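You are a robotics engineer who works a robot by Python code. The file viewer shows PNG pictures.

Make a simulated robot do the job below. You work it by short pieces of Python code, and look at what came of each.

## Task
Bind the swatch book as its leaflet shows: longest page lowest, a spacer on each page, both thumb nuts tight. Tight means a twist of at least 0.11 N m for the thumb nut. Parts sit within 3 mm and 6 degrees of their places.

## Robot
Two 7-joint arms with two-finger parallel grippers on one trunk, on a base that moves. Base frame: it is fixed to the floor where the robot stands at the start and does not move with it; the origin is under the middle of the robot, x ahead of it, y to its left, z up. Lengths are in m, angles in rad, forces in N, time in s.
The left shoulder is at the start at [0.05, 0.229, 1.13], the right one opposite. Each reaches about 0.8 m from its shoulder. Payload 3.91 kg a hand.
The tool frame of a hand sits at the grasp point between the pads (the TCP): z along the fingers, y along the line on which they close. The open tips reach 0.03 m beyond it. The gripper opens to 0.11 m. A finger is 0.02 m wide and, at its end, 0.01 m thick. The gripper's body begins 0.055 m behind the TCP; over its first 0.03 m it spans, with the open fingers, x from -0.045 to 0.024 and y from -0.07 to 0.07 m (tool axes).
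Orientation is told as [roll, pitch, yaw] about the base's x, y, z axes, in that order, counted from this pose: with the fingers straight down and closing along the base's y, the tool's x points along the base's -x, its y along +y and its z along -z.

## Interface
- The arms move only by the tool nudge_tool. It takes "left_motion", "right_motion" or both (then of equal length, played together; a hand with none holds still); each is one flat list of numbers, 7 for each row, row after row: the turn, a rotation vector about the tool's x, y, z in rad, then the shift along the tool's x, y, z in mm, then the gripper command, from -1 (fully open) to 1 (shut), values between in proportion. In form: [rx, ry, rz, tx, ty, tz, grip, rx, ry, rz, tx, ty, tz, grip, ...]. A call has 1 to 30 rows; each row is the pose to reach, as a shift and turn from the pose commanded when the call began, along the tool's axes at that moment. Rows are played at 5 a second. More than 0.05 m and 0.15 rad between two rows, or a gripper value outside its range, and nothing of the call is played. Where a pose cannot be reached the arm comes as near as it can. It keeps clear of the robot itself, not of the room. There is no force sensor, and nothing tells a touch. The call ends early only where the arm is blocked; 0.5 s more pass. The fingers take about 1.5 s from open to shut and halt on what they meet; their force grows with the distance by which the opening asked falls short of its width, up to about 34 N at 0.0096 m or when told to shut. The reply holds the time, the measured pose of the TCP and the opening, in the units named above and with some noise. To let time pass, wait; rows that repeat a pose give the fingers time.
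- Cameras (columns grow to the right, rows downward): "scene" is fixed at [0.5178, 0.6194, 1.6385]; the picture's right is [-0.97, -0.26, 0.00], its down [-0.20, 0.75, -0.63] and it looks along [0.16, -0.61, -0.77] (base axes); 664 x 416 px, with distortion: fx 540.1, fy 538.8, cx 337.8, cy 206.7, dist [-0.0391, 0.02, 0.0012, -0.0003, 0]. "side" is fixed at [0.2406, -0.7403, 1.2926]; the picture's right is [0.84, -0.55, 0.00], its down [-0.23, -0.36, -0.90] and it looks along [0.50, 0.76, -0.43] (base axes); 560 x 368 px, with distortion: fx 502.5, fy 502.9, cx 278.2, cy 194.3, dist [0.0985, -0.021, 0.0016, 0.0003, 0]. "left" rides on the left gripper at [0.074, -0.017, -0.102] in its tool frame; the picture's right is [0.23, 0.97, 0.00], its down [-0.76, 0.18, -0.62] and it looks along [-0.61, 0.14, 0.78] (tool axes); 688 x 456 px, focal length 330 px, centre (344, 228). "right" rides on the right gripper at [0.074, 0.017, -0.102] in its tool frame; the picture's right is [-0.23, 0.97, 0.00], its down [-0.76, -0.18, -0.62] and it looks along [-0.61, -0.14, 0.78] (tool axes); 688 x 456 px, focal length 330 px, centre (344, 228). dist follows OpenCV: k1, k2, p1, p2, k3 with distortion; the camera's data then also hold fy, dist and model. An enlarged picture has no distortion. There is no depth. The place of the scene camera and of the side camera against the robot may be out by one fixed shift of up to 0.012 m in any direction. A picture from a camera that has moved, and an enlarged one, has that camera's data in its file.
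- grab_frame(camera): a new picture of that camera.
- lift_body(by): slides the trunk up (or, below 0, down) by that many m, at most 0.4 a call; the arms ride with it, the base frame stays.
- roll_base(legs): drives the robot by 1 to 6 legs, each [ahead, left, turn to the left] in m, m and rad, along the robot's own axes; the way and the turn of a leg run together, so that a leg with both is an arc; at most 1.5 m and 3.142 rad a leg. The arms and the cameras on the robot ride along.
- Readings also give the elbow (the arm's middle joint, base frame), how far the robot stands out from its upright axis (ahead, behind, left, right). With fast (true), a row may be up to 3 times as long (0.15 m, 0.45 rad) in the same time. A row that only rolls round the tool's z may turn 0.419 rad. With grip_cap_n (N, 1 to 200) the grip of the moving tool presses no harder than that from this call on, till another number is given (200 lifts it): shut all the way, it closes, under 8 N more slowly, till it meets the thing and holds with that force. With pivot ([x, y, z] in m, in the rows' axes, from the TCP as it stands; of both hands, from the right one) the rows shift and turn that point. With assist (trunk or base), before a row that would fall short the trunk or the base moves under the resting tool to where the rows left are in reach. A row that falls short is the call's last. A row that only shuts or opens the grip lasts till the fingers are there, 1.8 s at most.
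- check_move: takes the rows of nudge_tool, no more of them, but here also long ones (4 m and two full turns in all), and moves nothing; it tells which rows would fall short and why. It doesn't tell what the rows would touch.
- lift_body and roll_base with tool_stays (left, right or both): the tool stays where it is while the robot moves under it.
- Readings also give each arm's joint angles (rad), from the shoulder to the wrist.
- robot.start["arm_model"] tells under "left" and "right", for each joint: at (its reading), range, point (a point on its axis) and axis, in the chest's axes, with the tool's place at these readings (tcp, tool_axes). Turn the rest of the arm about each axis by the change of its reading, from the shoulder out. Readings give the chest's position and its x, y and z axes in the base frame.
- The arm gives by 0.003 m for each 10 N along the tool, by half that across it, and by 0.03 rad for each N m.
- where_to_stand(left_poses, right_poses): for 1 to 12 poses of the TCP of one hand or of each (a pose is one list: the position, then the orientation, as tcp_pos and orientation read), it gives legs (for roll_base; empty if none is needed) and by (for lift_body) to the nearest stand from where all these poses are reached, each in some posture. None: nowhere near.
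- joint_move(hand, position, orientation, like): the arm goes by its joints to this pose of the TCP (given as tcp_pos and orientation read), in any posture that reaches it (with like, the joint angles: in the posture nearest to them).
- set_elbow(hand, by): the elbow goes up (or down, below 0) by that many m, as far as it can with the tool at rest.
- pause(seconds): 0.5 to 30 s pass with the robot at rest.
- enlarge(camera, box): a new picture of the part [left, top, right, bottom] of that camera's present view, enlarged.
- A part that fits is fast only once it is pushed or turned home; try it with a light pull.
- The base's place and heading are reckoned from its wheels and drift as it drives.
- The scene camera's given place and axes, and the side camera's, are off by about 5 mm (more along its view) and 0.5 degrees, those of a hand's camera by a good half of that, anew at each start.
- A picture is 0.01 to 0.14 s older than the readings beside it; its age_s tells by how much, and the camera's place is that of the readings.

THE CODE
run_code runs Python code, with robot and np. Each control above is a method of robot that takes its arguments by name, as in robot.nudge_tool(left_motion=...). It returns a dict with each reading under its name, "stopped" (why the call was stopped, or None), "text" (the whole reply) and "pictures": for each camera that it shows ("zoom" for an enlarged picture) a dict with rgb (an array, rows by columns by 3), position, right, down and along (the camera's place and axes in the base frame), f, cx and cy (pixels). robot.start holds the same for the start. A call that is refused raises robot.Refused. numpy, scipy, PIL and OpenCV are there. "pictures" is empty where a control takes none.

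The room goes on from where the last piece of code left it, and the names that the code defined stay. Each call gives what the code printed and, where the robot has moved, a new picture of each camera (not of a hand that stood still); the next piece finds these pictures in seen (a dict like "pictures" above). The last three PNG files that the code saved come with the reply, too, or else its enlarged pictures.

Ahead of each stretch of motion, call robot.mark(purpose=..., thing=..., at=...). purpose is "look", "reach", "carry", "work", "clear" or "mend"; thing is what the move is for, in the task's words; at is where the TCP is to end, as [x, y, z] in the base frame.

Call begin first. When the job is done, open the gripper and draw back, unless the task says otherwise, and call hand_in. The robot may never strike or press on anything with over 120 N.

Request:
begin()

```text
The code runs in /workdir/runs/start0.
clock: 0.0
left_tcp_pos: [0.3804, 0.1698, 1.0723]
left_orientation: [0.0, -0.001, 0.002]
left_width: 0.1101
left_joint angles: [1.871, 0.813, -1.478, 2.011, -1.248, 1.759, -1.902]
left_elbow: [0.2688, 0.4434, 1.1995]
right_tcp_pos: [0.326, -0.133, 1.1232]
right_orientation: [0.001, -0.001, 0.0]
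right_width: 0.1101
right_joint angles: [1.721, 0.642, -1.07, 2.073, -1.148, 2.011, -1.585]
right_elbow: [0.303, -0.4035, 1.179]
trunk travel left (down, up): [-0.35, 0.153]
robot x, y, heading: [0.005, 0.0022, 0.006]
stands out: [0.426, 0.295, 0.501, 0.47]
chest position: [-0.0003, -0.0003, 1.1306]
chest axes: [[1.0, 0.0, 0.0], [0.0, 1.0, 0.0], [0.0, 0.0, 1.0]]
at 0 s; pictures: scene, right, left, side
```

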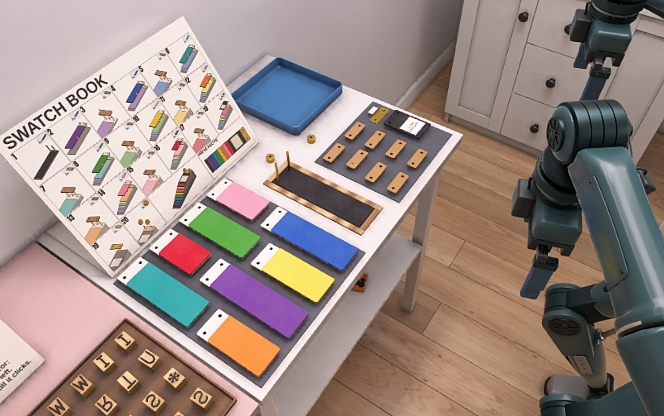

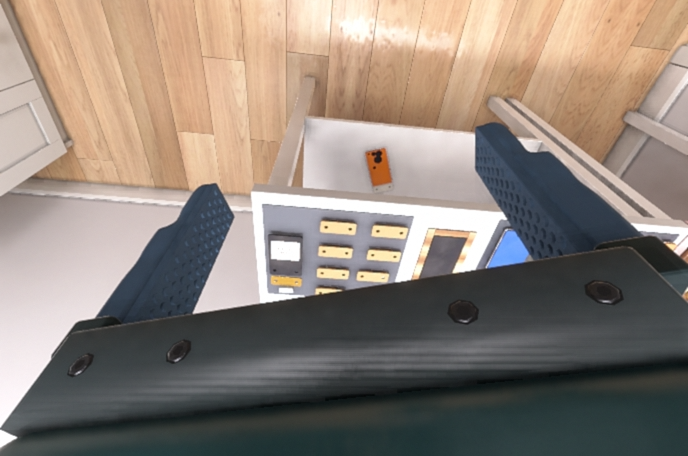

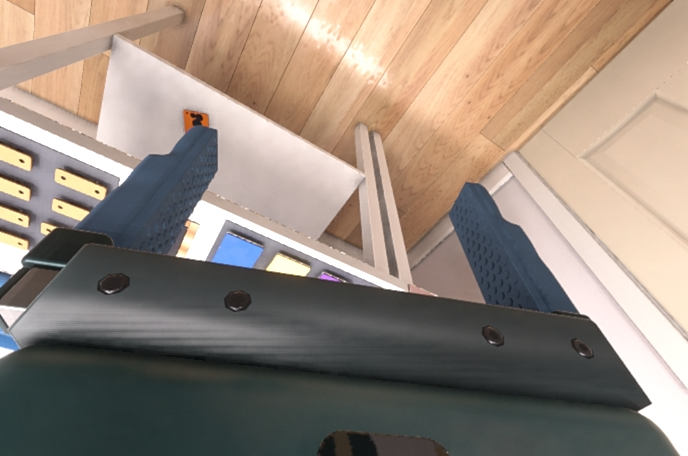

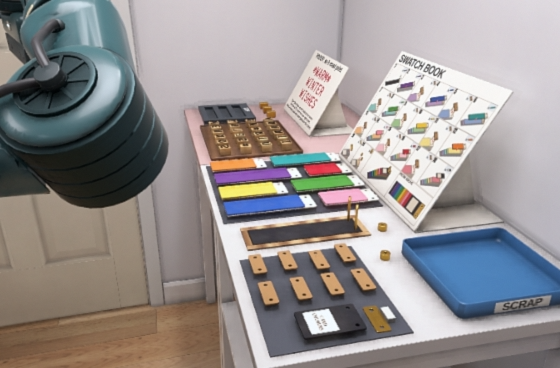

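```python
from PIL import Image
import cv2
def save(p,name): Image.fromarray(p['rgb']).save(name)
print(robot.start.keys())
print(robot.start['arm_model'])
for k,v in robot.start['pictures'].items(): print(k,{a:b for a,b in v.items() if a!='rgb'})
r=robot.enlarge(camera='scene',box=[0,10,260,280]); save(r['pictures']['zoom'],'a.png'); print(r['text'], r['pictures']['zoom']['rgb'].shape)
r=robot.enlarge(camera='side',box=[330,40,520,240]); save(r['pictures']['zoom'],'b.png')
r=robot.enlarge(camera='scene',box=[240,80,450,250]); save(r['pictures']['zoom'],'c.png')
```

```text
dict_keys(['stopped', 'text', 'clock', 'left_tcp_pos', 'left_orientation', 'left_width', 'left_joint angles', 'left_elbow', 'right_tcp_pos', 'right_orientation', 'right_width', 'right_joint angles', 'right_elbow', 'trunk travel left (down, up)', 'robot x, y, heading', 'stands out', 'chest position', 'chest axes', 'pictures', 'arm_model'])
{'left': {'at': [1.87134, 0.81332, -1.47829, 2.00992, -1.24704, 1.75877, -1.90276], 'range': [[-1.15192, 2.96706], [-0.40143, 2.56563], [-2.56563, 2.56563], [0.03491, 2.51327], [-2.86234, 2.86234], [-2.00713, 2.00713], [-3.00197, 3.00197]], 'point': [[0.05, 0.1646, 0.0], [0.05, 0.229, 0.0], [0.111, 0.2966, 0.0189], [0.2667, 0.4405, 0.0691], [0.3151, 0.3588, 0.0934], [0.3808, 0.1694, 0.1315], [0.3808, 0.1694, 0.0765]], 'axis': [[0.0, -1.0, 0.0], [-0.2961, 0.0, 0.9552], [-0.6563, -0.7265, -0.2035], [0.3589, -0.0634, -0.9312], [-0.3217, 0.9281, -0.1872], [0.9448, 0.3275, 0.0003], [-0.0004, 0.0003, 1.0]], 'slides': [False, False, False, False, False, False, False], 'tcp': [0.3808, 0.1694, -0.0585], 'tool_axes': [[-1.0, -0.0018, -0.0004], [-0.0018, 1.0, -0.0003], [0.0004, -0.0003, -1.0]]}, 'right': {'at': [1.7202, 0.64298, -1.07076, 2.07293, -1.14912, 2.00992, -1.58441],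 'range': [[-1.15192, 2.96706], [-0.40143, 2.56563], [-2.56563, 2.56563], [0.03491, 2.51327], [-2.86234, 2.86234], [-2.00713, 2.00713], [-3.00197, 3.00197]], 'point': [[0.05, -0.1646, 0.0], [0.05, -0.229, 0.0], [0.1236, -0.2848, 0.0111], [0.3043, -0.4008, 0.048], [0.3237, -0.3178, 0.0964], [0.3263, -0.1333, 0.1835], [0.3263, -0.1332, 0.1285]], 'axis': [[0.0, -1.0, 0.0], [0.1489, 0.0, -0.9889], [0.7914, -0.5996, 0.1191], [-0.4149, -0.3837, 0.825], [0.0126, 0.9042, 0.4269], [-0.9999, 0.0141, -0.0003], [0.0003, 0.0019, -1.0]], 'slides': [False, False, False, False, False, False, False], 'tcp': [0.3263, -0.133, -0.0065], 'tool_axes': [[-1.0, 0.0005, -0.0003], [0.0005, 1.0, 0.0019], [0.0003, 0.0019, -1.0]]}}
scene {'position': array([0.5178, 0.6194, 1.6385]), 'right': array([-0.9668, -0.2556,  0.    ]), 'down': array([-0.1977,  0.7477, -0.6339]), 'along': array([ 0.162 , -0.6129, -0.7734]), 'f': 540.1, 'cx': 337.8, 'cy': 206.7, 'fy': 538.8, 'dist': array([-0.0391,  0.02  ,  0.0012, -0.0003,  0.    ]), 'model': 'radial', 'age_s': 0.105}
right {'position': array([ 0.253 , -0.1156,  1.2264]), 'right': array([2.271e-01, 9.739e-01, 3.000e-04]), 'down': array([ 0.7615, -0.1778,  0.6233]), 'along': array([ 0.6071, -0.1414, -0.782 ]), 'f': 329.5, 'cx': 344.0, 'cy': 228.0, 'age_s': 0.108}
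left {'position': array([0.308 , 0.1528, 1.1737]), 'right': array([-0.2294,  0.9733,  0.    ]), 'down': array([0.7613, 0.1795, 0.6231]), 'along': array([ 0.6065,  0.143 , -0.7821]), 'f': 329.5, 'cx': 344.0, 'cy': 228.0, 'age_s': 0.12}
side {'position': array([ 0.2406, -0.7403,  1.2926]), 'right': array([ 0.8364, -0.5481,  0.    ]), 'down': array([-0.2334, -0.3563, -0.9047]), 'along': array([ 0.4959,  0.7568, -0.4259]), 'f': 502.5, 'cx': 278.2, 'cy': 194.3, 'fy': 502.9, 'dist': array([ 0.0985, -0.021 ,  0.0016,  0.0003,  0.    ]), 'model': 'radial', 'age_s': 0.116}
1.51 times; it has an f, cx and cy of its own (415, 664, 3)
at 0 s; pictures: a.png, b.png, c.png
```

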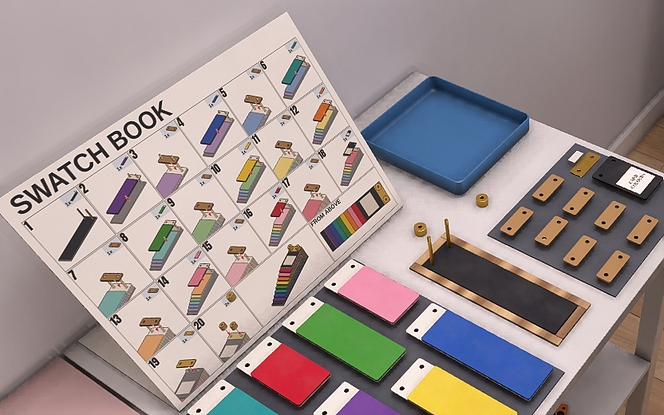

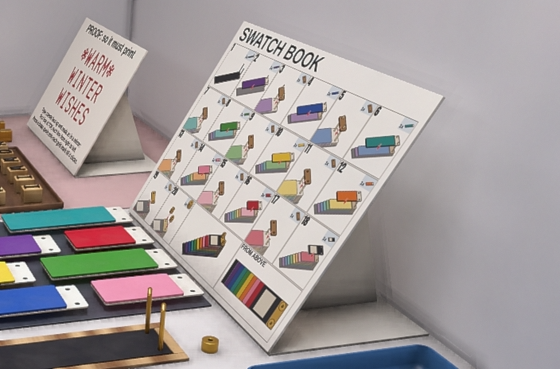

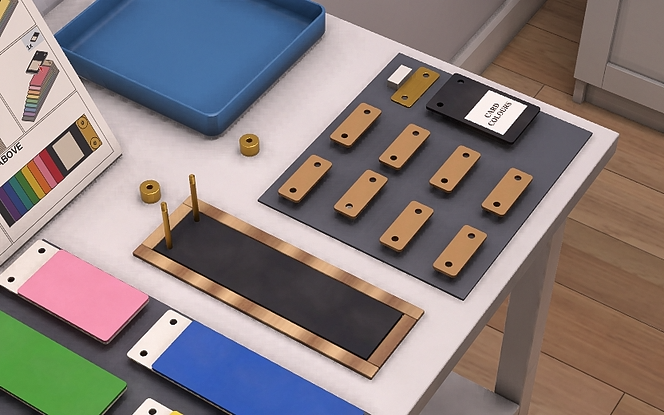

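```python
def zoom(cam,box,name=None):
    r=robot.enlarge(camera=cam,box=box); p=r['pictures']['zoom']
    if name: save(p,name)
    return p
z1=zoom('scene',[10,110,130,185],'a.png')
z2=zoom('scene',[110,30,230,105],'b.png')
z3=zoom('scene',[60,70,180,145],'c.png')
print({a:b for a,b in z1.items() if a!='rgb'})
```

```text
{'position': array([0.5178, 0.6194, 1.6385]), 'right': array([-0.9668, -0.2556,  0.    ]), 'down': array([-0.1977,  0.7477, -0.6339]), 'along': array([ 0.162 , -0.6129, -0.7734]), 'f': 2913.5, 'cx': 1790.9, 'cy': 532.2, 'age_s': 0.105}
at 0 s; pictures: a.png, b.png, c.png
```

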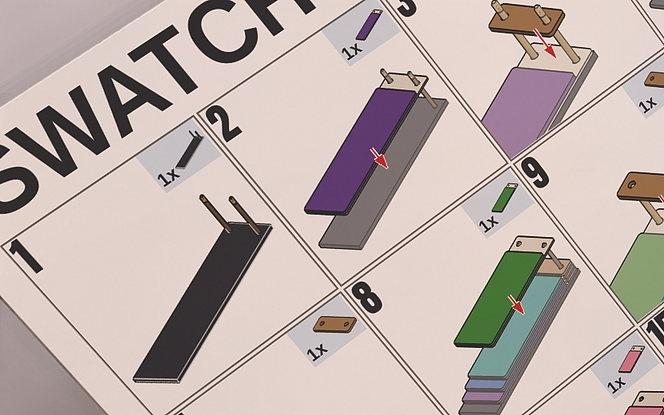

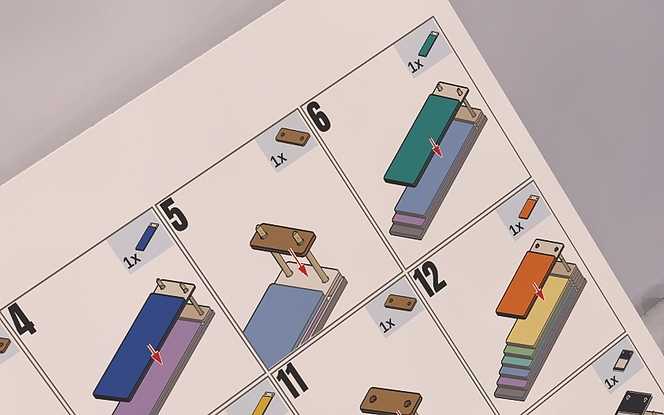

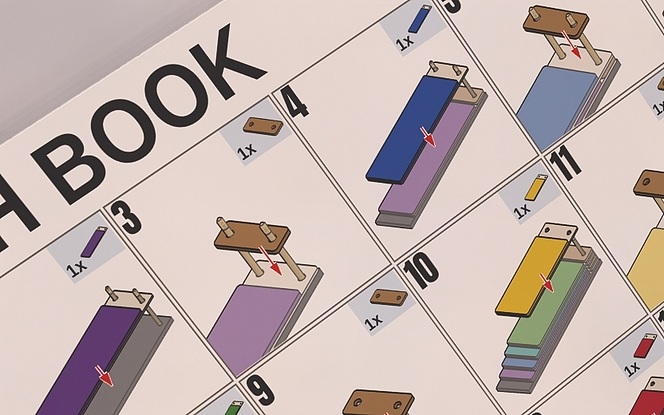

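```python
z1=zoom('scene',[55,190,175,265],'a.png')
z2=zoom('scene',[145,125,265,200],'b.png')
z3=zoom('scene',[130,85,250,160],'c.png')
```

```text
at 0 s; pictures: a.png, b.png, c.png
```

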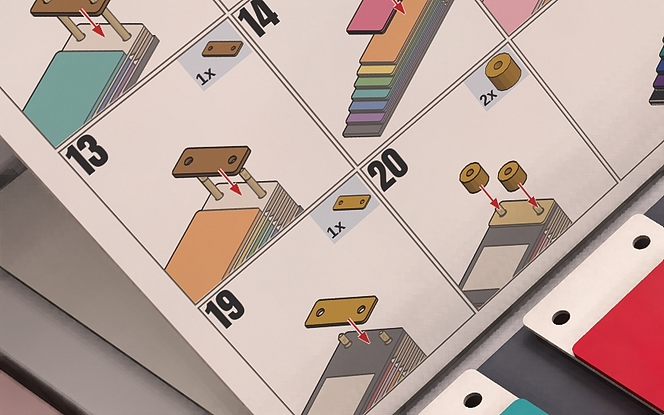

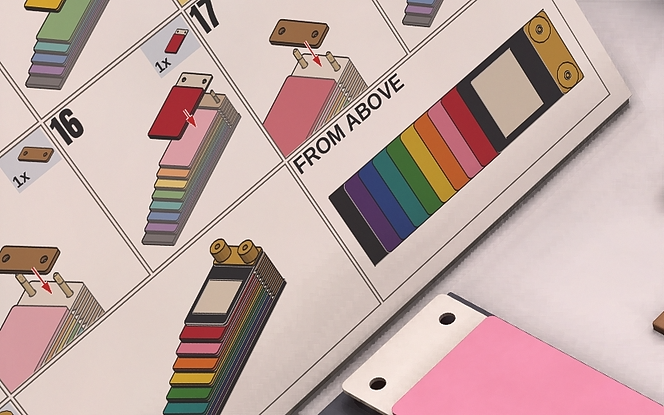

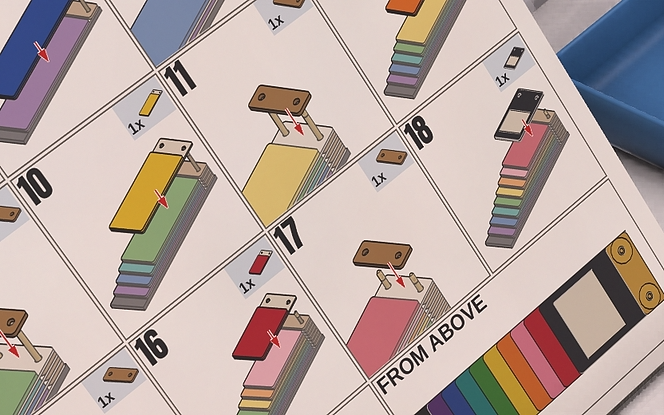

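```python
z1=zoom('scene',[330,95,440,164],'a.png')
z2=zoom('side',[290,285,410,360],'b.png')
z3=zoom('side',[300,185,410,265],'c.png')
```

```text
at 0 s; pictures: a.png, b.png, c.png
```

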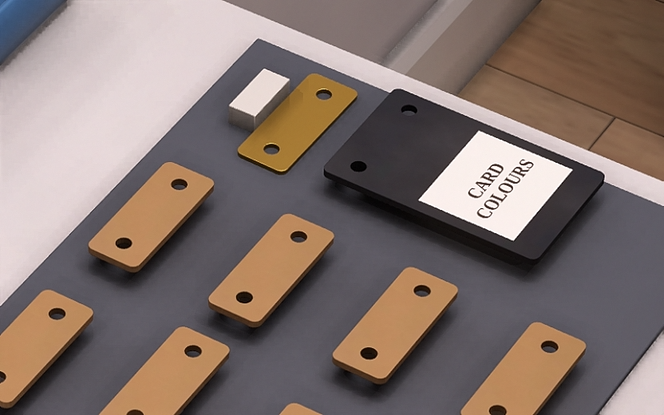

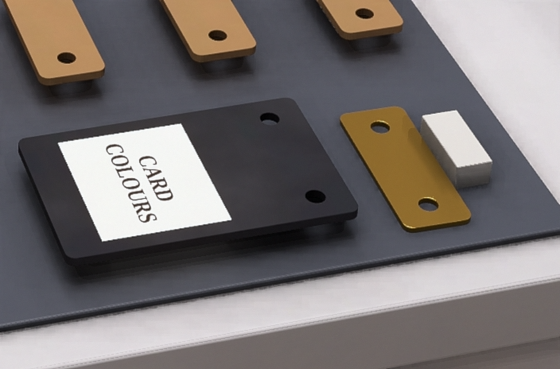

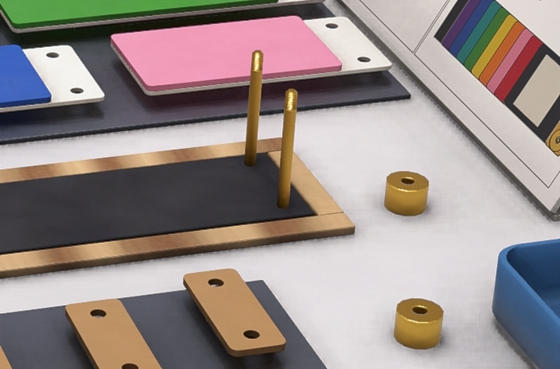

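```python
import pickle
def mosaic(cam,box,F,w,h):
    # virtual pinhole picture of focal F
    x0,y0,x1,y1=box
    tiles=[]
    xs=np.arange(x0,x1,w*0.85); ys=np.arange(y0,y1,h*0.85)
    W,H=(664,416) if cam=='scene' else ((560,368) if cam=='side' else (688,456))
    for y in ys:
        for x in xs:
            xx=min(x,W-w); yy=min(y,H-h)
            tiles.append(zoom(cam,[float(xx),float(yy),float(xx+w),float(yy+h)]))
    lo=np.array([1e9,1e9]); hi=-lo
    for t in tiles:
        hh,ww=t['rgb'].shape[:2]
        lo=np.minimum(lo,[(0-t['cx'])/t['f']*F,(0-t['cy'])/t['f']*F]); hi=np.maximum(hi,[(ww-t['cx'])/t['f']*F,(hh-t['cy'])/t['f']*F])
    cx,cy=-np.floor(lo); Wd,Hd=(hi-lo).astype(int)+2
    acc=np.zeros((Hd,Wd,3),np.float32); wt=np.zeros((Hd,Wd),np.float32)
    for t in tiles:
        s=F/t['f']; M=np.array([[s,0,cx-s*t['cx']],[0,s,cy-s*t['cy']]])
        hh,ww=t['rgb'].shape[:2]
        m=np.zeros((hh,ww),np.float32); m[3:-3,3:-3]=1
        m=cv2.distanceTransform(m.astype(np.uint8),cv2.DIST_L2,3).astype(np.float32)
        mm=cv2.warpAffine(m,M,(Wd,Hd))
        acc+=cv2.warpAffine(t['rgb'].astype(np.float32),M,(Wd,Hd),flags=cv2.INTER_CUBIC)*mm[...,None]; wt+=mm
    out=dict(tiles[0]); out['rgb']=np.clip(acc/np.maximum(wt,1e-6)[...,None],0,255).astype(np.uint8); out['f']=F; out['cx']=cx; out['cy']=cy
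    return out
SC=mosaic('scene',[100,50,460,400],3200,110,69)
SD=mosaic('side',[190,140,540,360],3000,93,61)
print(SC['rgb'].shape,SD['rgb'].shape)
save(SC,'SC.png'); save(SD,'SD.png')
pickle.dump((SC,SD),open('mos0.pkl','wb'))
```

```text
(2174, 2343, 3) (1352, 2173, 3)
at 0 s; pictures: none, as the robot has not moved
```

View /workdir/runs/start0/SC.png

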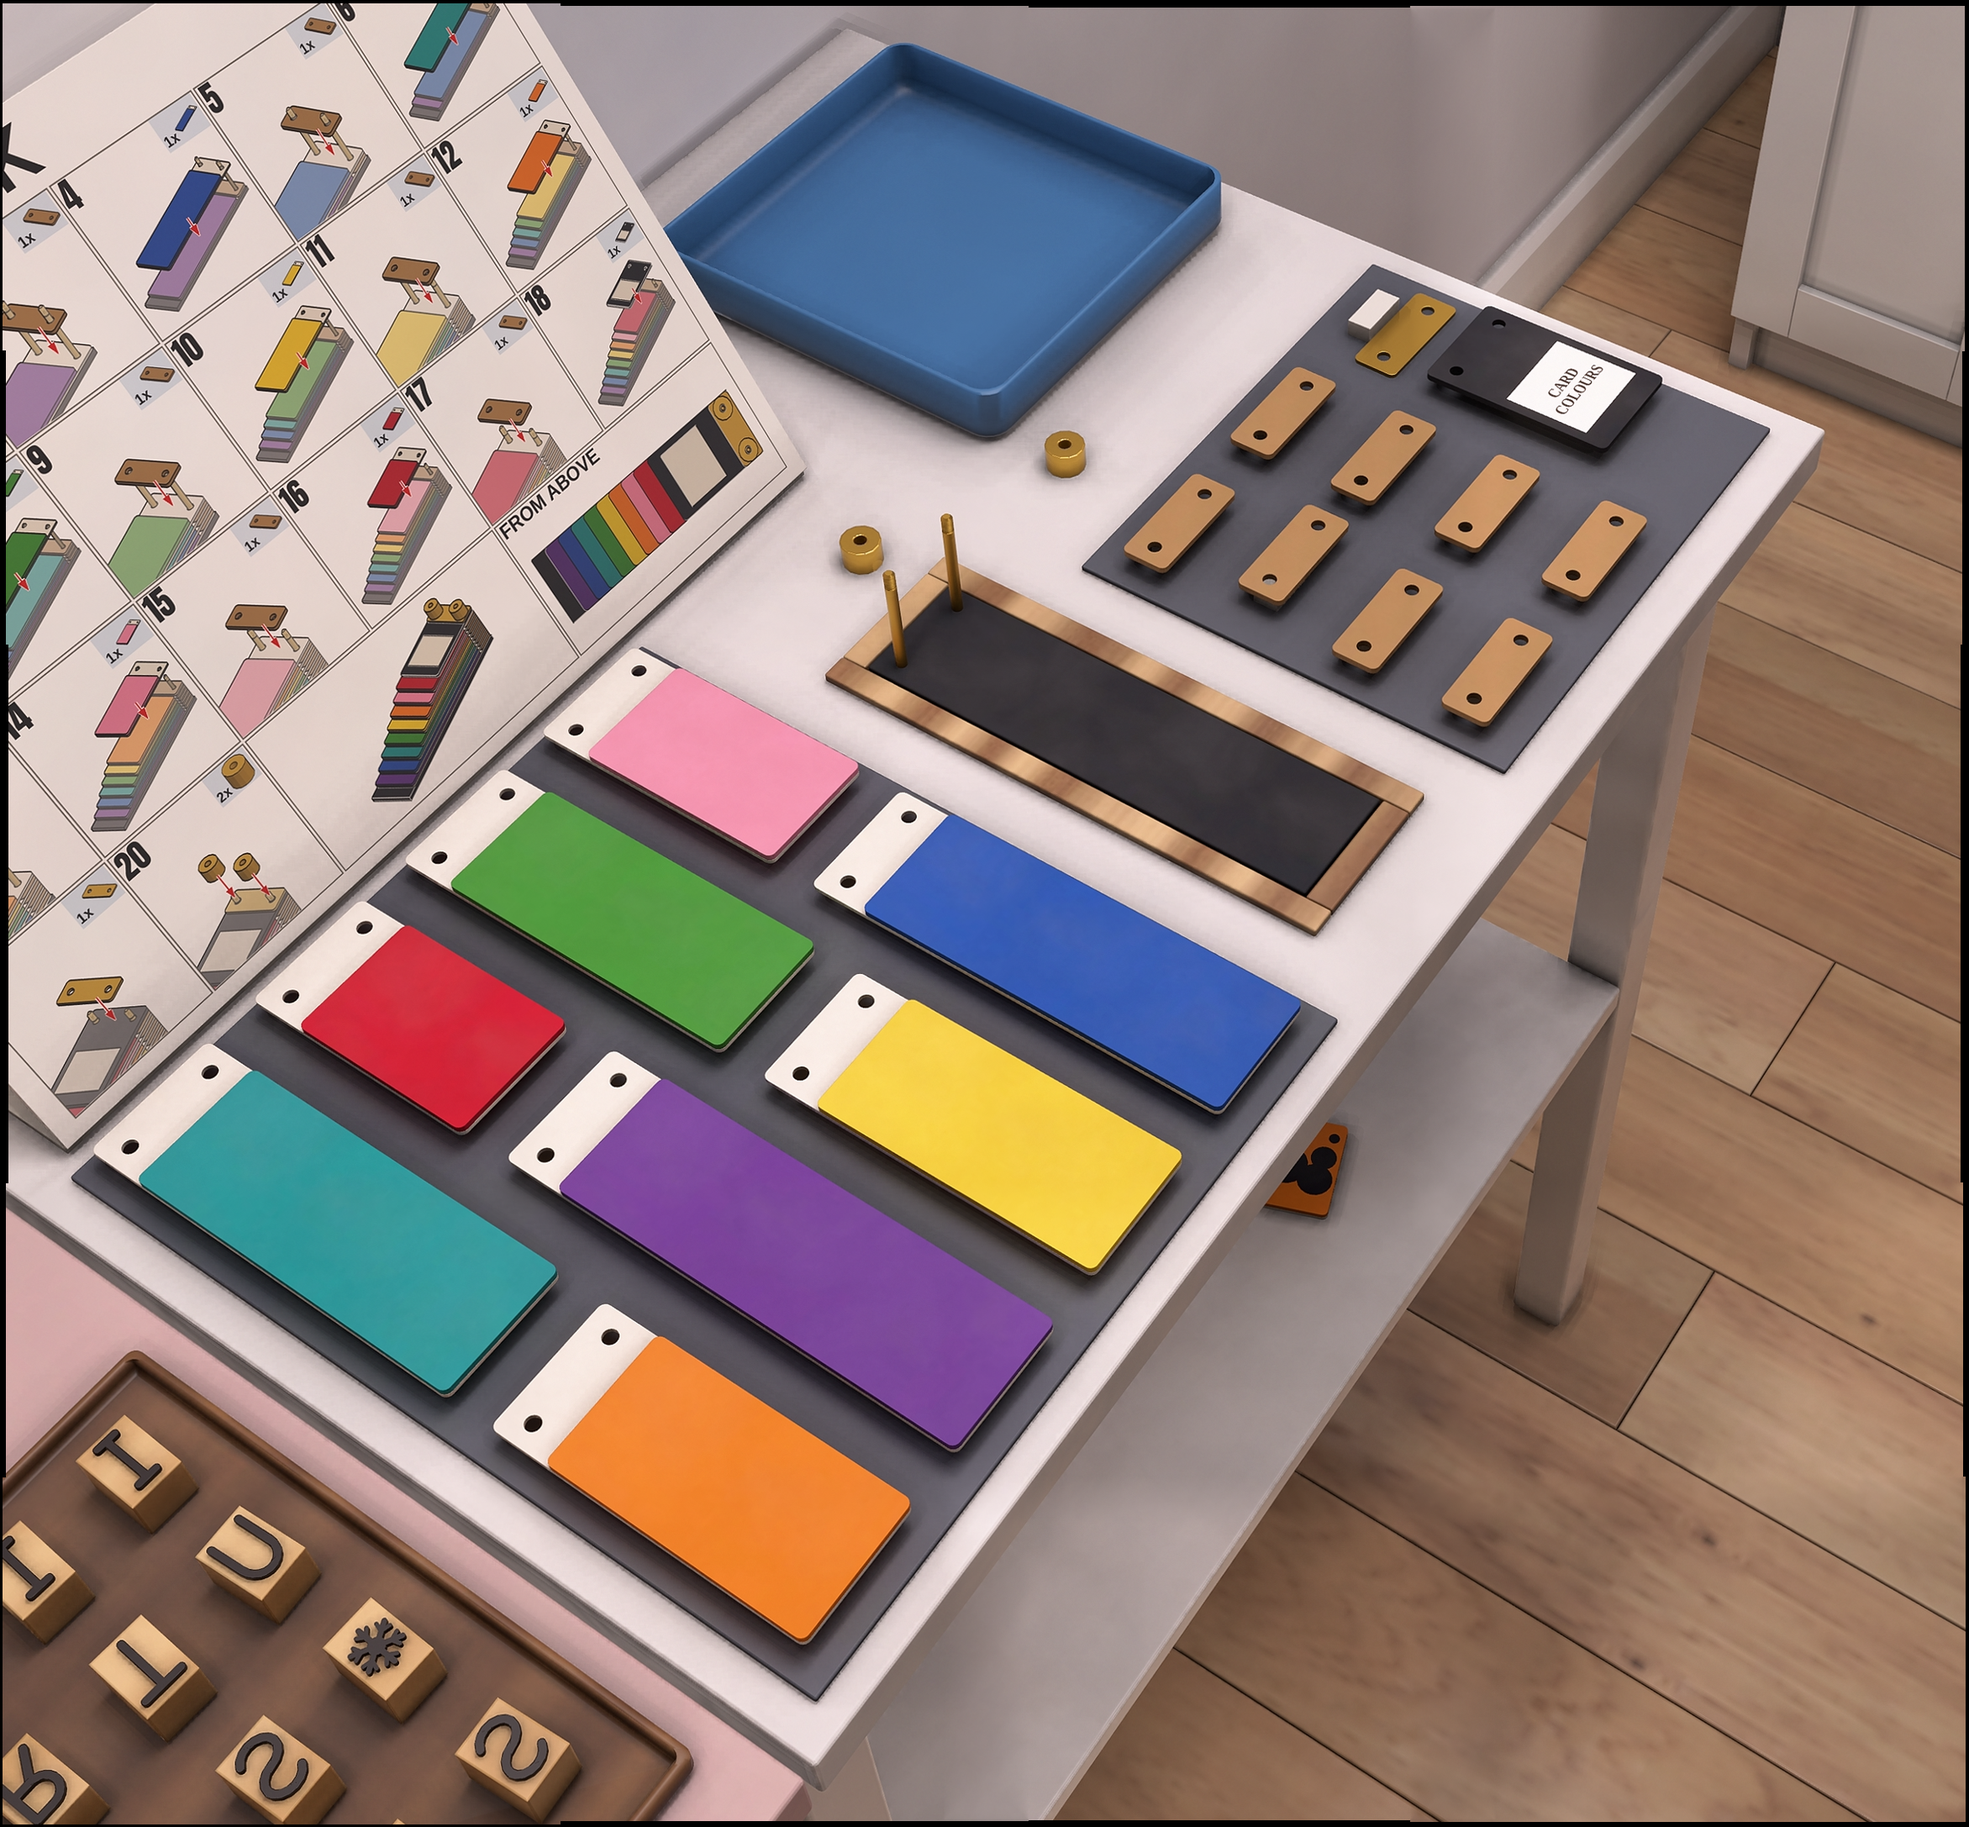

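View /workdir/runs/start0/SD.png

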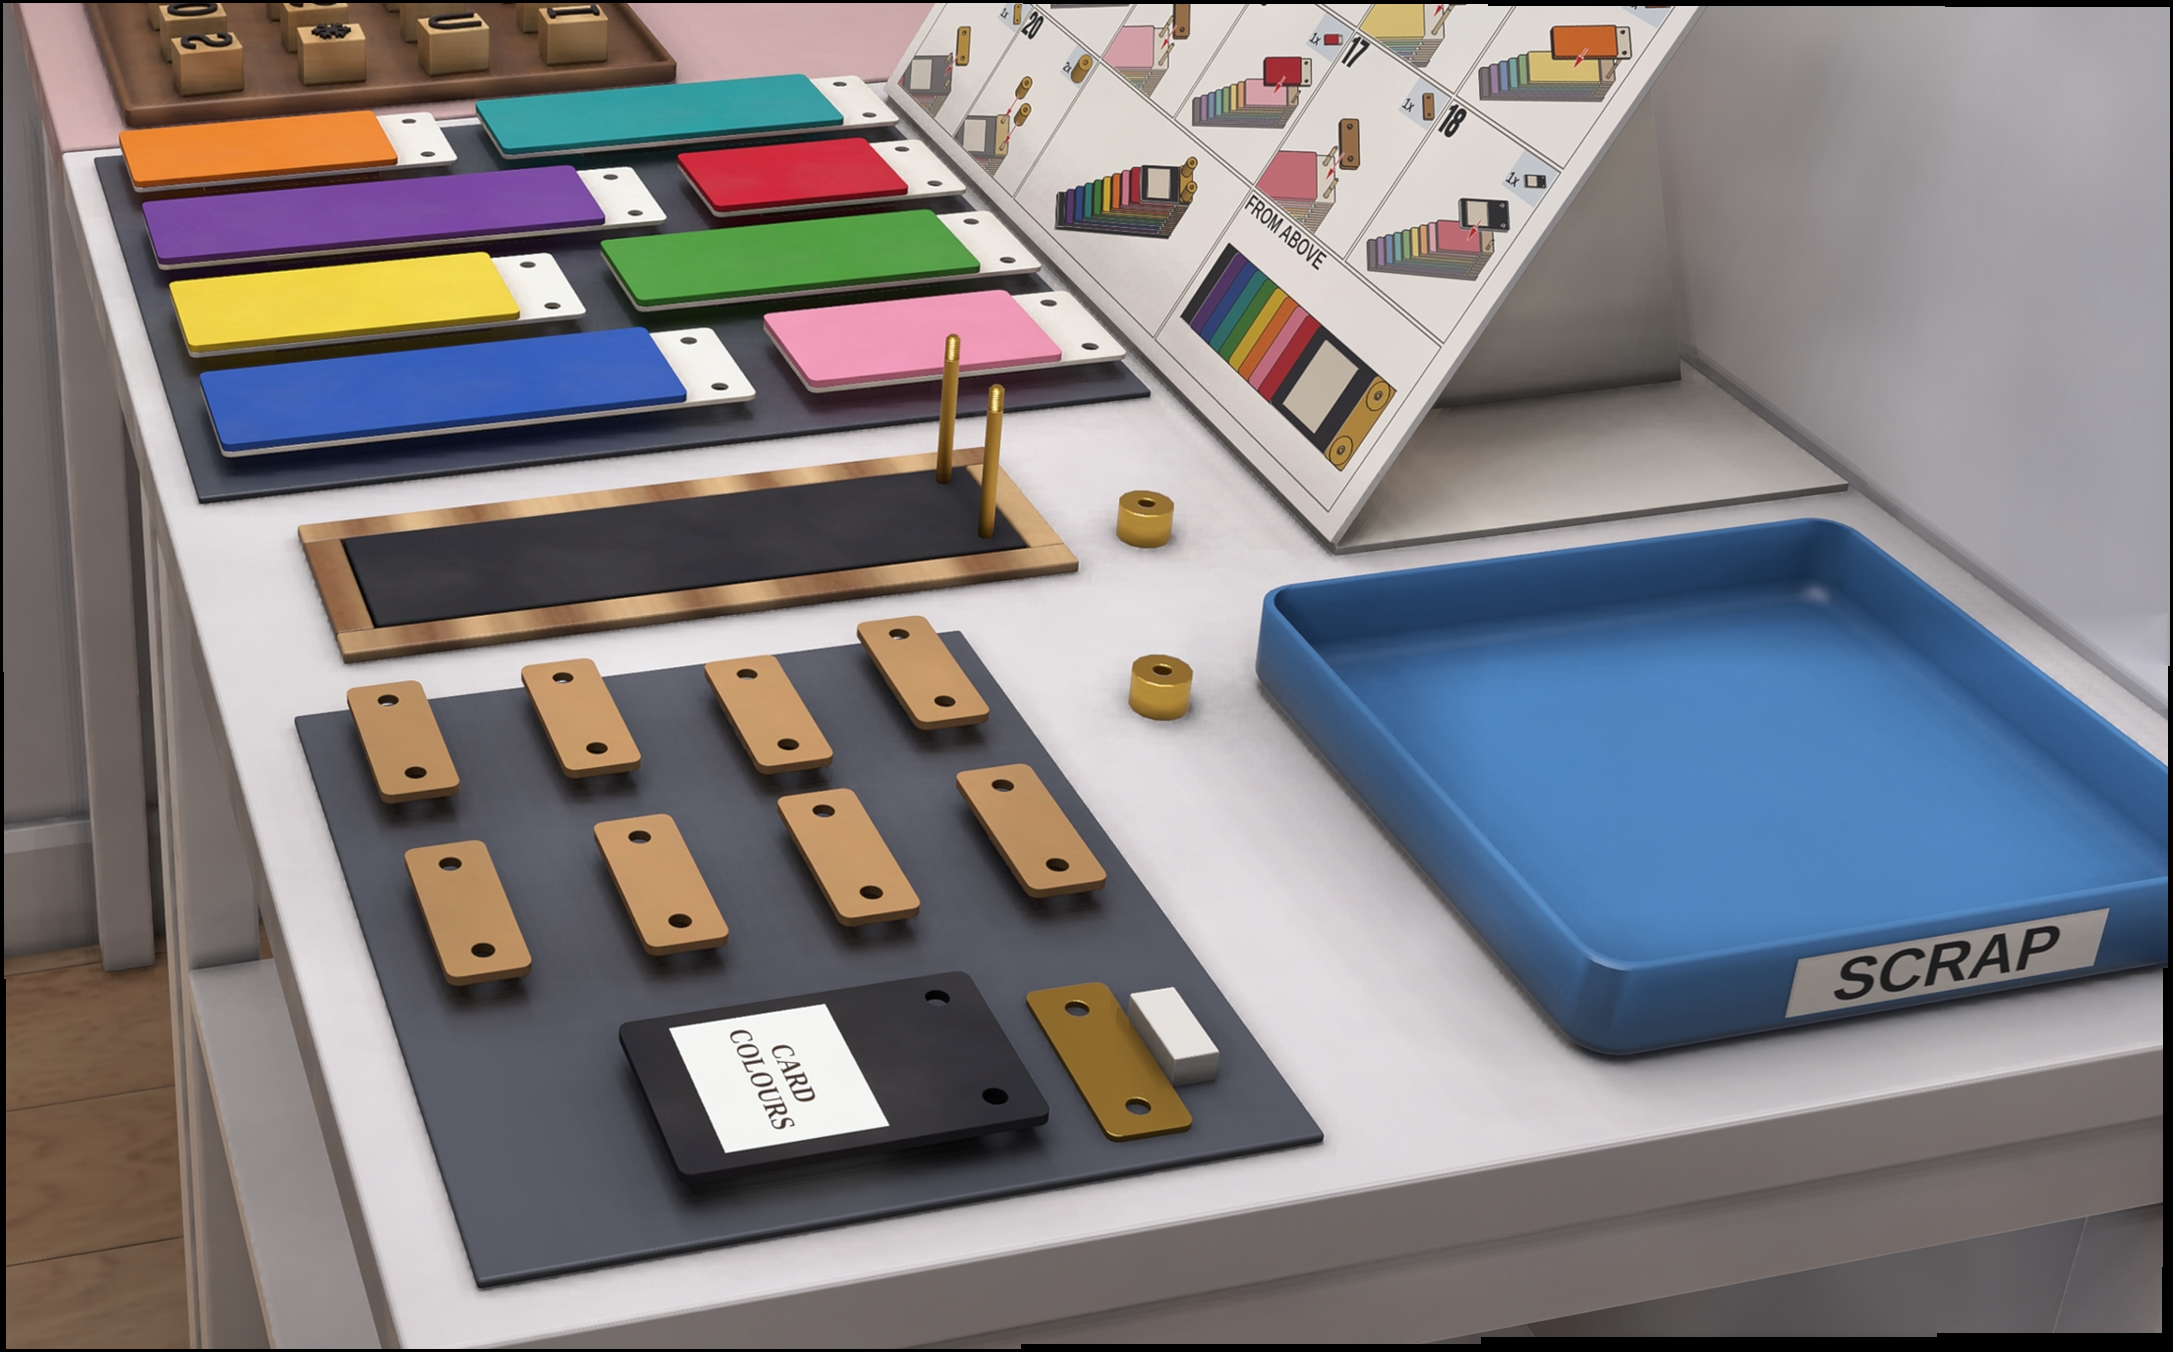

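```python
from scipy.optimize import least_squares
from scipy.spatial.transform import Rotation as Rot
np.set_printoptions(precision=4,suppress=True,linewidth=160)
def camR(c): 
    M=np.array([c['right'],c['down'],c['along']],float)
    u,s,vt=np.linalg.svd(M); return u@vt
def ray(c,uv):
    d=camR(c).T@np.array([(uv[0]-c['cx'])/c['f'],(uv[1]-c['cy'])/c['f'],1.0]); return np.array(c['position'],float),d/np.linalg.norm(d)
def proj(c,P):
    q=(np.array(P,float)-c['position'])@camR(c).T
    return np.stack([c['cx']+c['f']*q[...,0]/q[...,2],c['cy']+c['f']*q[...,1]/q[...,2]],-1)
def tri(rays):
    A=np.zeros((3,3)); b=np.zeros(3)
    for o,d in rays:
        M=np.eye(3)-np.outer(d,d); A+=M; b+=M@o
    P=np.linalg.solve(A,b)
    return P,[np.linalg.norm(np.cross(P-o,d)) for o,d in rays]
def onz(c,uv,z):
    o,d=ray(c,uv); return o+d*(z-o[2])/d[2]
def hole(img,uv,r=18,dbg=False):
    # centre of the hole's rim: area that differs from the surrounding colour
    u,v=int(round(uv[0])),int(round(uv[1]))
    p=img[v-r:v+r+1,u-r:u+r+1].astype(np.float32)
    yy,xx=np.mgrid[-r:r+1,-r:r+1]
    ring=(np.hypot(xx,yy)>r-3)&(np.hypot(xx,yy)<=r)
    bg=np.median(p[ring],0)
    d=np.linalg.norm(p-bg,axis=2)
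    thr=0.45*np.percentile(d[np.hypot(xx,yy)<r*0.35],60)
    m=(d>thr).astype(np.uint8)
    n,lab=cv2.connectedComponents(m)
    ls=lab[np.hypot(xx,yy)<5]; ls=ls[ls>0]
    l=np.bincount(ls).argmax()
    mm=(lab==l).astype(np.uint8)
    cs,_=cv2.findContours(mm,cv2.RETR_EXTERNAL,cv2.CHAIN_APPROX_NONE)
    hull=cv2.convexHull(max(cs,key=len)); mf=np.zeros_like(mm); cv2.fillConvexPoly(mf,hull,1)
    ys,xs=np.nonzero(mf); C=np.cov(xs,ys); ev=np.sqrt(np.linalg.eigvalsh(C))*4
    return np.array([u-r+xs.mean(),v-r+ys.mean()]),ev
k=2343/1992
H={ # name: (scene display, side)
'pinkL':((583,738),(1048,302)),'pinkR':((646,678),(1090,346)),
'greenL':((444,867),(971,221)),'greenR':((513,803),(1007,259)),
'redL':((294,1007),(902,149)),'redR':((368,938),(934,183)),
'tealL':((132,1159),(839,84)),'tealR':((212,1084),(867,114)),
'blueL':((857,891),(688,340)),'blueR':((919,826),(719,386)),
'yellowL':((810,1085),(527,264)),'yellowR':((876,1012),(552,305)),
'purpleL':((552,1168),(610,177)),'purpleR':((625,1092),(636,212)),
'orangeL':((539,1439),(408,121)),'orangeR':((617,1352),(427,153)),
's1L':((1168,552),(899,633)),'s1R':((1219,499),(944,701)),
's2L':((1284,585),(746,674)),'s2R':((1333,531),(788,744)),
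's3L':((1379,653),(562,677)),'s3R':((1428,596),(596,747)),
's4L':((1491,706),(388,700)),'s4R':((1538,647),(415,772)),
's5L':((1275,439),(1002,785)),'s5R':((1321,390),(1057,864)),
's6L':((1377,485),(823,810)),'s6R':((1422,434),(871,892)),
's7L':((1482,532),(639,836)),'s7R':((1527,479),(679,920)),
's8L':((1591,581),(450,863)),'s8R':((1635,527),(483,950)),
'coverL':((1473,374),(937,997)),'coverR':((1516,327),(994,1096)),
'brassL':((1400,360),(1077,1008)),'brassR':((1444,314),(1138,1106)),
'nut1':((870,546),(1146,502)),'nut2':((1077,449),(1162,669))}
OBS={}
for n,(a,b) in H.items():
    ua,ea=hole(SC['rgb'],np.array(a)*k,r=16 if 'nut' not in n else 12); ub,eb=hole(SD['rgb'],b,r=17 if 'nut' not in n else 13)
    OBS[n]=(ua,ub)
    P,e=tri([ray(SC,ua),ray(SD,ub)])
    print(n,P,round(e[0]*1000,2),(ua-np.array(a)*k).round(1),(ub-b).round(1),'d mm',round(ea[1]/SC['f']*np.linalg.norm(P-SC['position'])*1000,2),round(eb[1]/SD['f']*np.linalg.norm(P-SD['position'])*1000,2))
```

```text
pinkL [ 0.9471 -0.0015  0.8226] 8.95 [-1.   0.1] [0.2 0.5] d mm 6.5 6.41
pinkR [ 0.9345 -0.0375  0.8226] 8.74 [-0.1  0.4] [-0.1  0. ] d mm 6.36 6.35
greenL [0.9729 0.0722 0.8224] 9.45 [0.  0.4] [0.  0.3] d mm 6.73 6.18
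greenR [0.9602 0.0363 0.8225] 9.19 [-0.3  0.2] [0.2 0.5] d mm 6.59 6.25
redL [0.9987 0.1462 0.8223] 9.9 [-0.2  0.9] [-0.3 -0.5] d mm 6.92 6.32
redR [0.9861 0.1102 0.8224] 9.65 [0.5 0.1] [ 0.3 -0.1] d mm 6.89 6.59
tealL [1.0245 0.2201 0.822 ] 10.27 [-0.6  1.1] [0.5 0.1] d mm 7.12 6.4
tealR [1.012  0.1841 0.8222] 10.12 [0.2 0.2] [2.2 0.5] d mm 7.0 6.47
blueL [0.8155 0.0447 0.8238] 9.17 [0.7 0.8] [0.3 0.1] d mm 6.28 5.98
blueR [0.803  0.0086 0.8238] 8.93 [0.2 0.1] [0.6 0.1] d mm 6.36 6.04
yellowL [0.8031 0.1321 0.824 ] 9.56 [-0.2  0.8] [0.5 0.4] d mm 6.41 6.22
yellowR [0.7905 0.0961 0.8241] 9.39 [-0.1  0.9] [0.1 0.5] d mm 6.37 6.45
purpleL [0.879  0.1869 0.8235] 9.89 [-0.2  0.2] [ 0.1 -0.5] d mm 6.75 6.18
purpleR [0.8662 0.151  0.8235] 9.74 [0.2 0.5] [-1.1  0.5] d mm 6.52 6.13
orangeL [0.8416 0.2842 0.8243] 10.33 [-0.2  0.9] [ 0.5 -0.3] d mm 6.79 6.42
orangeR [0.8291 0.2483 0.8242] 10.14 [0.1 0.3] [0.4 0.6] d mm 6.61 6.1
s1L [ 0.748  -0.156   0.8253] 8.05 [-0.3  1.2] [-0.3  0.6] d mm 6.43 6.17
s1R [ 0.7353 -0.192   0.8255] 7.79 [-0.8  0.5] [ 0.4 -0.1] d mm 6.17 6.28
s2L [ 0.6962 -0.1495  0.8261] 7.93 [ 0.3 -0.6] [ 0.7 -0.5] d mm 6.61 6.25
s2R [ 0.6837 -0.1852  0.8259] 7.86 [0.3 0. ] [-0.3 -0. ] d mm 6.2 6.33
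s3L [ 0.6501 -0.1215  0.8262] 8.21 [0.5 0.3] [0.5 0.1] d mm 6.33 6.05
s3R [ 0.6375 -0.1574  0.8263] 8.07 [-0.1  0.5] [0.4 0.6] d mm 6.34 6.17
s4L [ 0.6011 -0.1041  0.8266] 8.38 [0.  0.3] [-0.1 -0.2] d mm 6.35 6.18
s4R [ 0.5885 -0.1402  0.8267] 8.19 [0.4 0.1] [0.3 0.3] d mm 6.26 6.17
s5L [ 0.7208 -0.2336  0.8257] 7.56 [-0.6  0.8] [ 0.5 -0. ] d mm 6.41 6.27
s5R [ 0.7081 -0.2695  0.8259] 7.38 [0.7 0.1] [-0.   0.4] d mm 6.22 6.3
s6L [ 0.6718 -0.2163  0.826 ] 7.74 [-0.5  0.9] [0.3 0.4] d mm 6.22 6.39
s6R [ 0.6592 -0.2523  0.8262] 7.53 [0.6 0.4] [0.1 0. ] d mm 6.53 6.26
s7L [ 0.6229 -0.1991  0.8265] 7.87 [0.  0.9] [0.2 0.5] d mm 6.22 6.39
s7R [ 0.6103 -0.2351  0.8267] 7.7 [0.1 0.8] [0.7 0.5] d mm 6.25 6.28
s8L [ 0.5739 -0.1818  0.8269] 8.06 [0.2 0.6] [-0.2  0.4] d mm 6.34 6.2
s8R [ 0.5614 -0.2178  0.8271] 7.91 [-0.  -0.2] [-0.3 -0.2] d mm 6.37 6.27
coverL [ 0.6453 -0.2951  0.8268] 7.41 [0.1 1. ] [ 0.1 -0.9] d mm 6.28 6.68
coverR [ 0.6325 -0.3312  0.827 ] 7.12 [ 0.3 -0.3] [ 0.7 -0.2] d mm 6.64 6.54
brassL [ 0.6807 -0.3081  0.8166] 7.21 [-0.5 -0.3] [-0.1 -0.3] d mm 6.39 6.33
brassR [ 0.6675 -0.3437  0.8168] 7.06 [-0.  -0.2] [-0.1 -0.4] d mm 6.46 6.53
nut1 [ 0.8718 -0.1324  0.8215] 8.03 [-0.6 -0.6] [0.2 0.2] d mm 6.07 5.65
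nut2 [ 0.8037 -0.2103  0.8221] 7.69 [-0.5 -0.3] [0.5 0.1] d mm 6.11 5.89
at 0 s; pictures: none, as the robot has not moved
```

```python
z1=zoom('scene',[440,270,664,410],'a.png')
z2=zoom('scene',[480,180,620,320],'b.png')
z3=zoom('side',[100,140,400,368],'c.png')
for n,a,b in [('tableFR',(1845,437),(398,1345)),('tableFL',(826,1785),(66,153)),('postL tip',(899,578),(953,335)),('postR tip',(958,521),(997,385)),('postL foot',(911,670),(944,480)),('postR foot',(967,614),(986,535)),
  ('matA FR',(1790,433),(478,1282)),('matA FL',(1522,779),(296,717)),('matA BL',(1096,574),(959,631)),('matA BR',(1389,268),(1323,1135)),('matB FL',(826,1718),(95,158)),('matB FR',(1353,1032),(200,498)),
  ('cradle FL',(1331,938),(299,526)),('cradle FR',(1441,803),(343,652)),('cradle BL',(836,683),(1005,445)),('cradle BR',(953,565),(1078,562)),('leaflet R',(812,480),(1336,543))]:
    P,e=tri([ray(SC,np.array(a)*k),ray(SD,b)]); print(n,P,round(e[0]*1000,1))
```

```text
tableFR [ 0.4812 -0.3097  0.8137] 7.6
tableFL [0.7168 0.3628 0.8115] 11.4
postL tip [ 0.8349 -0.0754  0.8686] 8.2
postR tip [ 0.8222 -0.1114  0.8687] 8.1
postL foot [ 0.835  -0.0751  0.8148] 8.4
postR foot [ 0.8224 -0.1109  0.8146] 8.2
matA FR [ 0.505  -0.3047  0.8153] 7.6
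matA FL [ 0.5834 -0.0803  0.8143] 8.7
matA BL [ 0.778  -0.149   0.8124] 8.5
matA BR [ 0.6995 -0.373   0.8137] 7.1
matB FL [0.7225 0.3444 0.8144] 10.6
matB FR [0.6217 0.0543 0.814 ] 9.4
cradle FL [0.6385 0.016  0.8161] 8.9
cradle FR [ 0.6117 -0.059   0.8159] 8.7
cradle BL [ 0.8667 -0.0655  0.8124] 12.0
cradle BR [ 0.8375 -0.1381  0.8129] 8.1
leaflet R [ 0.9148 -0.1743  0.8118] 9.3
at 0 s; pictures: a.png, b.png, c.png
```

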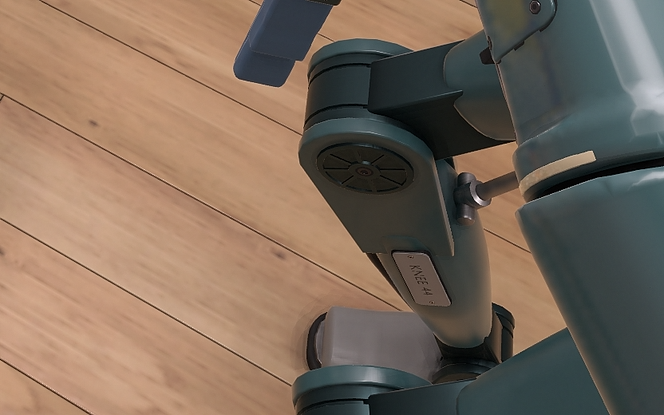

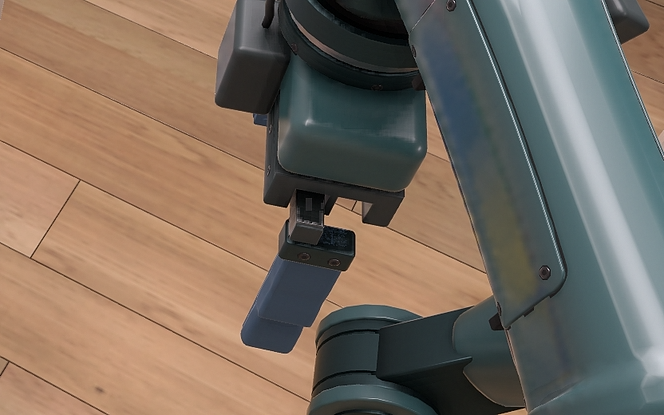

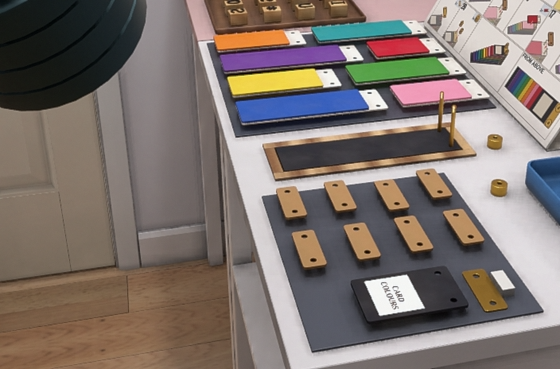

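```python
sc=dict(robot.start['pictures']['scene'])
def zpt(z,uv): return ray(z,uv)
o,d=ray(z1,(308,340)); print('toe',o+d*(0.02-o[2])/d[2])
o,d=ray(z1,(300,160))
for y in (-0.15,-0.1,-0.05,0): print('knee',o+d*(y-o[1])/d[1])
o,d=ray(z1,(294,390))
for y in (0.05,0.1,0.15): print('knee L',o+d*(y-o[1])/d[1])
# shelf corner at right front leg
R0=robot.start['pictures']['right']
print('shelf',tri([ray(SC,np.array((1637,997))*k),ray(R0,(307,117))]))
print('leg foot',onz(SC,np.array((1578,1338))*k,0))
th=np.arctan2(-0.2356,0.6725); print(th)
U=np.array([np.cos(th),np.sin(th),0]); V=np.array([-np.sin(th),np.cos(th),0])
def TP(u,v,z): return U*u+V*v+np.array([0,0,z])
def pose(u,v,z,yaw=0): return list(TP(u,v,z))+[0,0,th+yaw]
L=[pose(0.86,0.528,0.85),pose(0.86,0.29,0.85),pose(0.665,0.528,0.85),pose(0.775,0.186,0.85),pose(0.775,0.186,0.92)]
Rr=[pose(0.8127,0.186,0.85),pose(0.8127,0.186,0.92),pose(0.602,0,0.85),pose(0.744,-0.085,0.84),pose(0.867,0.1636,0.845)]
print(robot.where_to_stand(left_poses=L,right_poses=Rr)['text'])
print(robot.where_to_stand(left_poses=L)['text'])
print(robot.where_to_stand(right_poses=Rr)['text'])
```

```text
toe [ 0.0623 -0.1386  0.02  ]
knee [ 0.1659 -0.15    0.3524]
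knee [ 0.1888 -0.1     0.4359]
knee [ 0.2117 -0.05    0.5195]
knee [0.2345 0.     0.6031]
knee L [0.1582 0.05   0.3233]
knee L [0.1898 0.1    0.4388]
knee L [0.2213 0.15   0.5543]
shelf (array([ 0.5143, -0.269 ,  0.4249]), [np.float64(0.001441266774350524), np.float64(0.0014412667743504953)])
leg foot [ 0.5051 -0.2916  0.    ]
-0.33697284841255426
legs: None
by: None
legs: [[0.3, 0.075, 0.0], [0.0, 0.0, -1.047]]
by: 0.0
legs: [[0.3, 0.15, 0.0], [0.0, 0.0, 0.262]]
by: 0.0
at 0 s; pictures: scene, side
```

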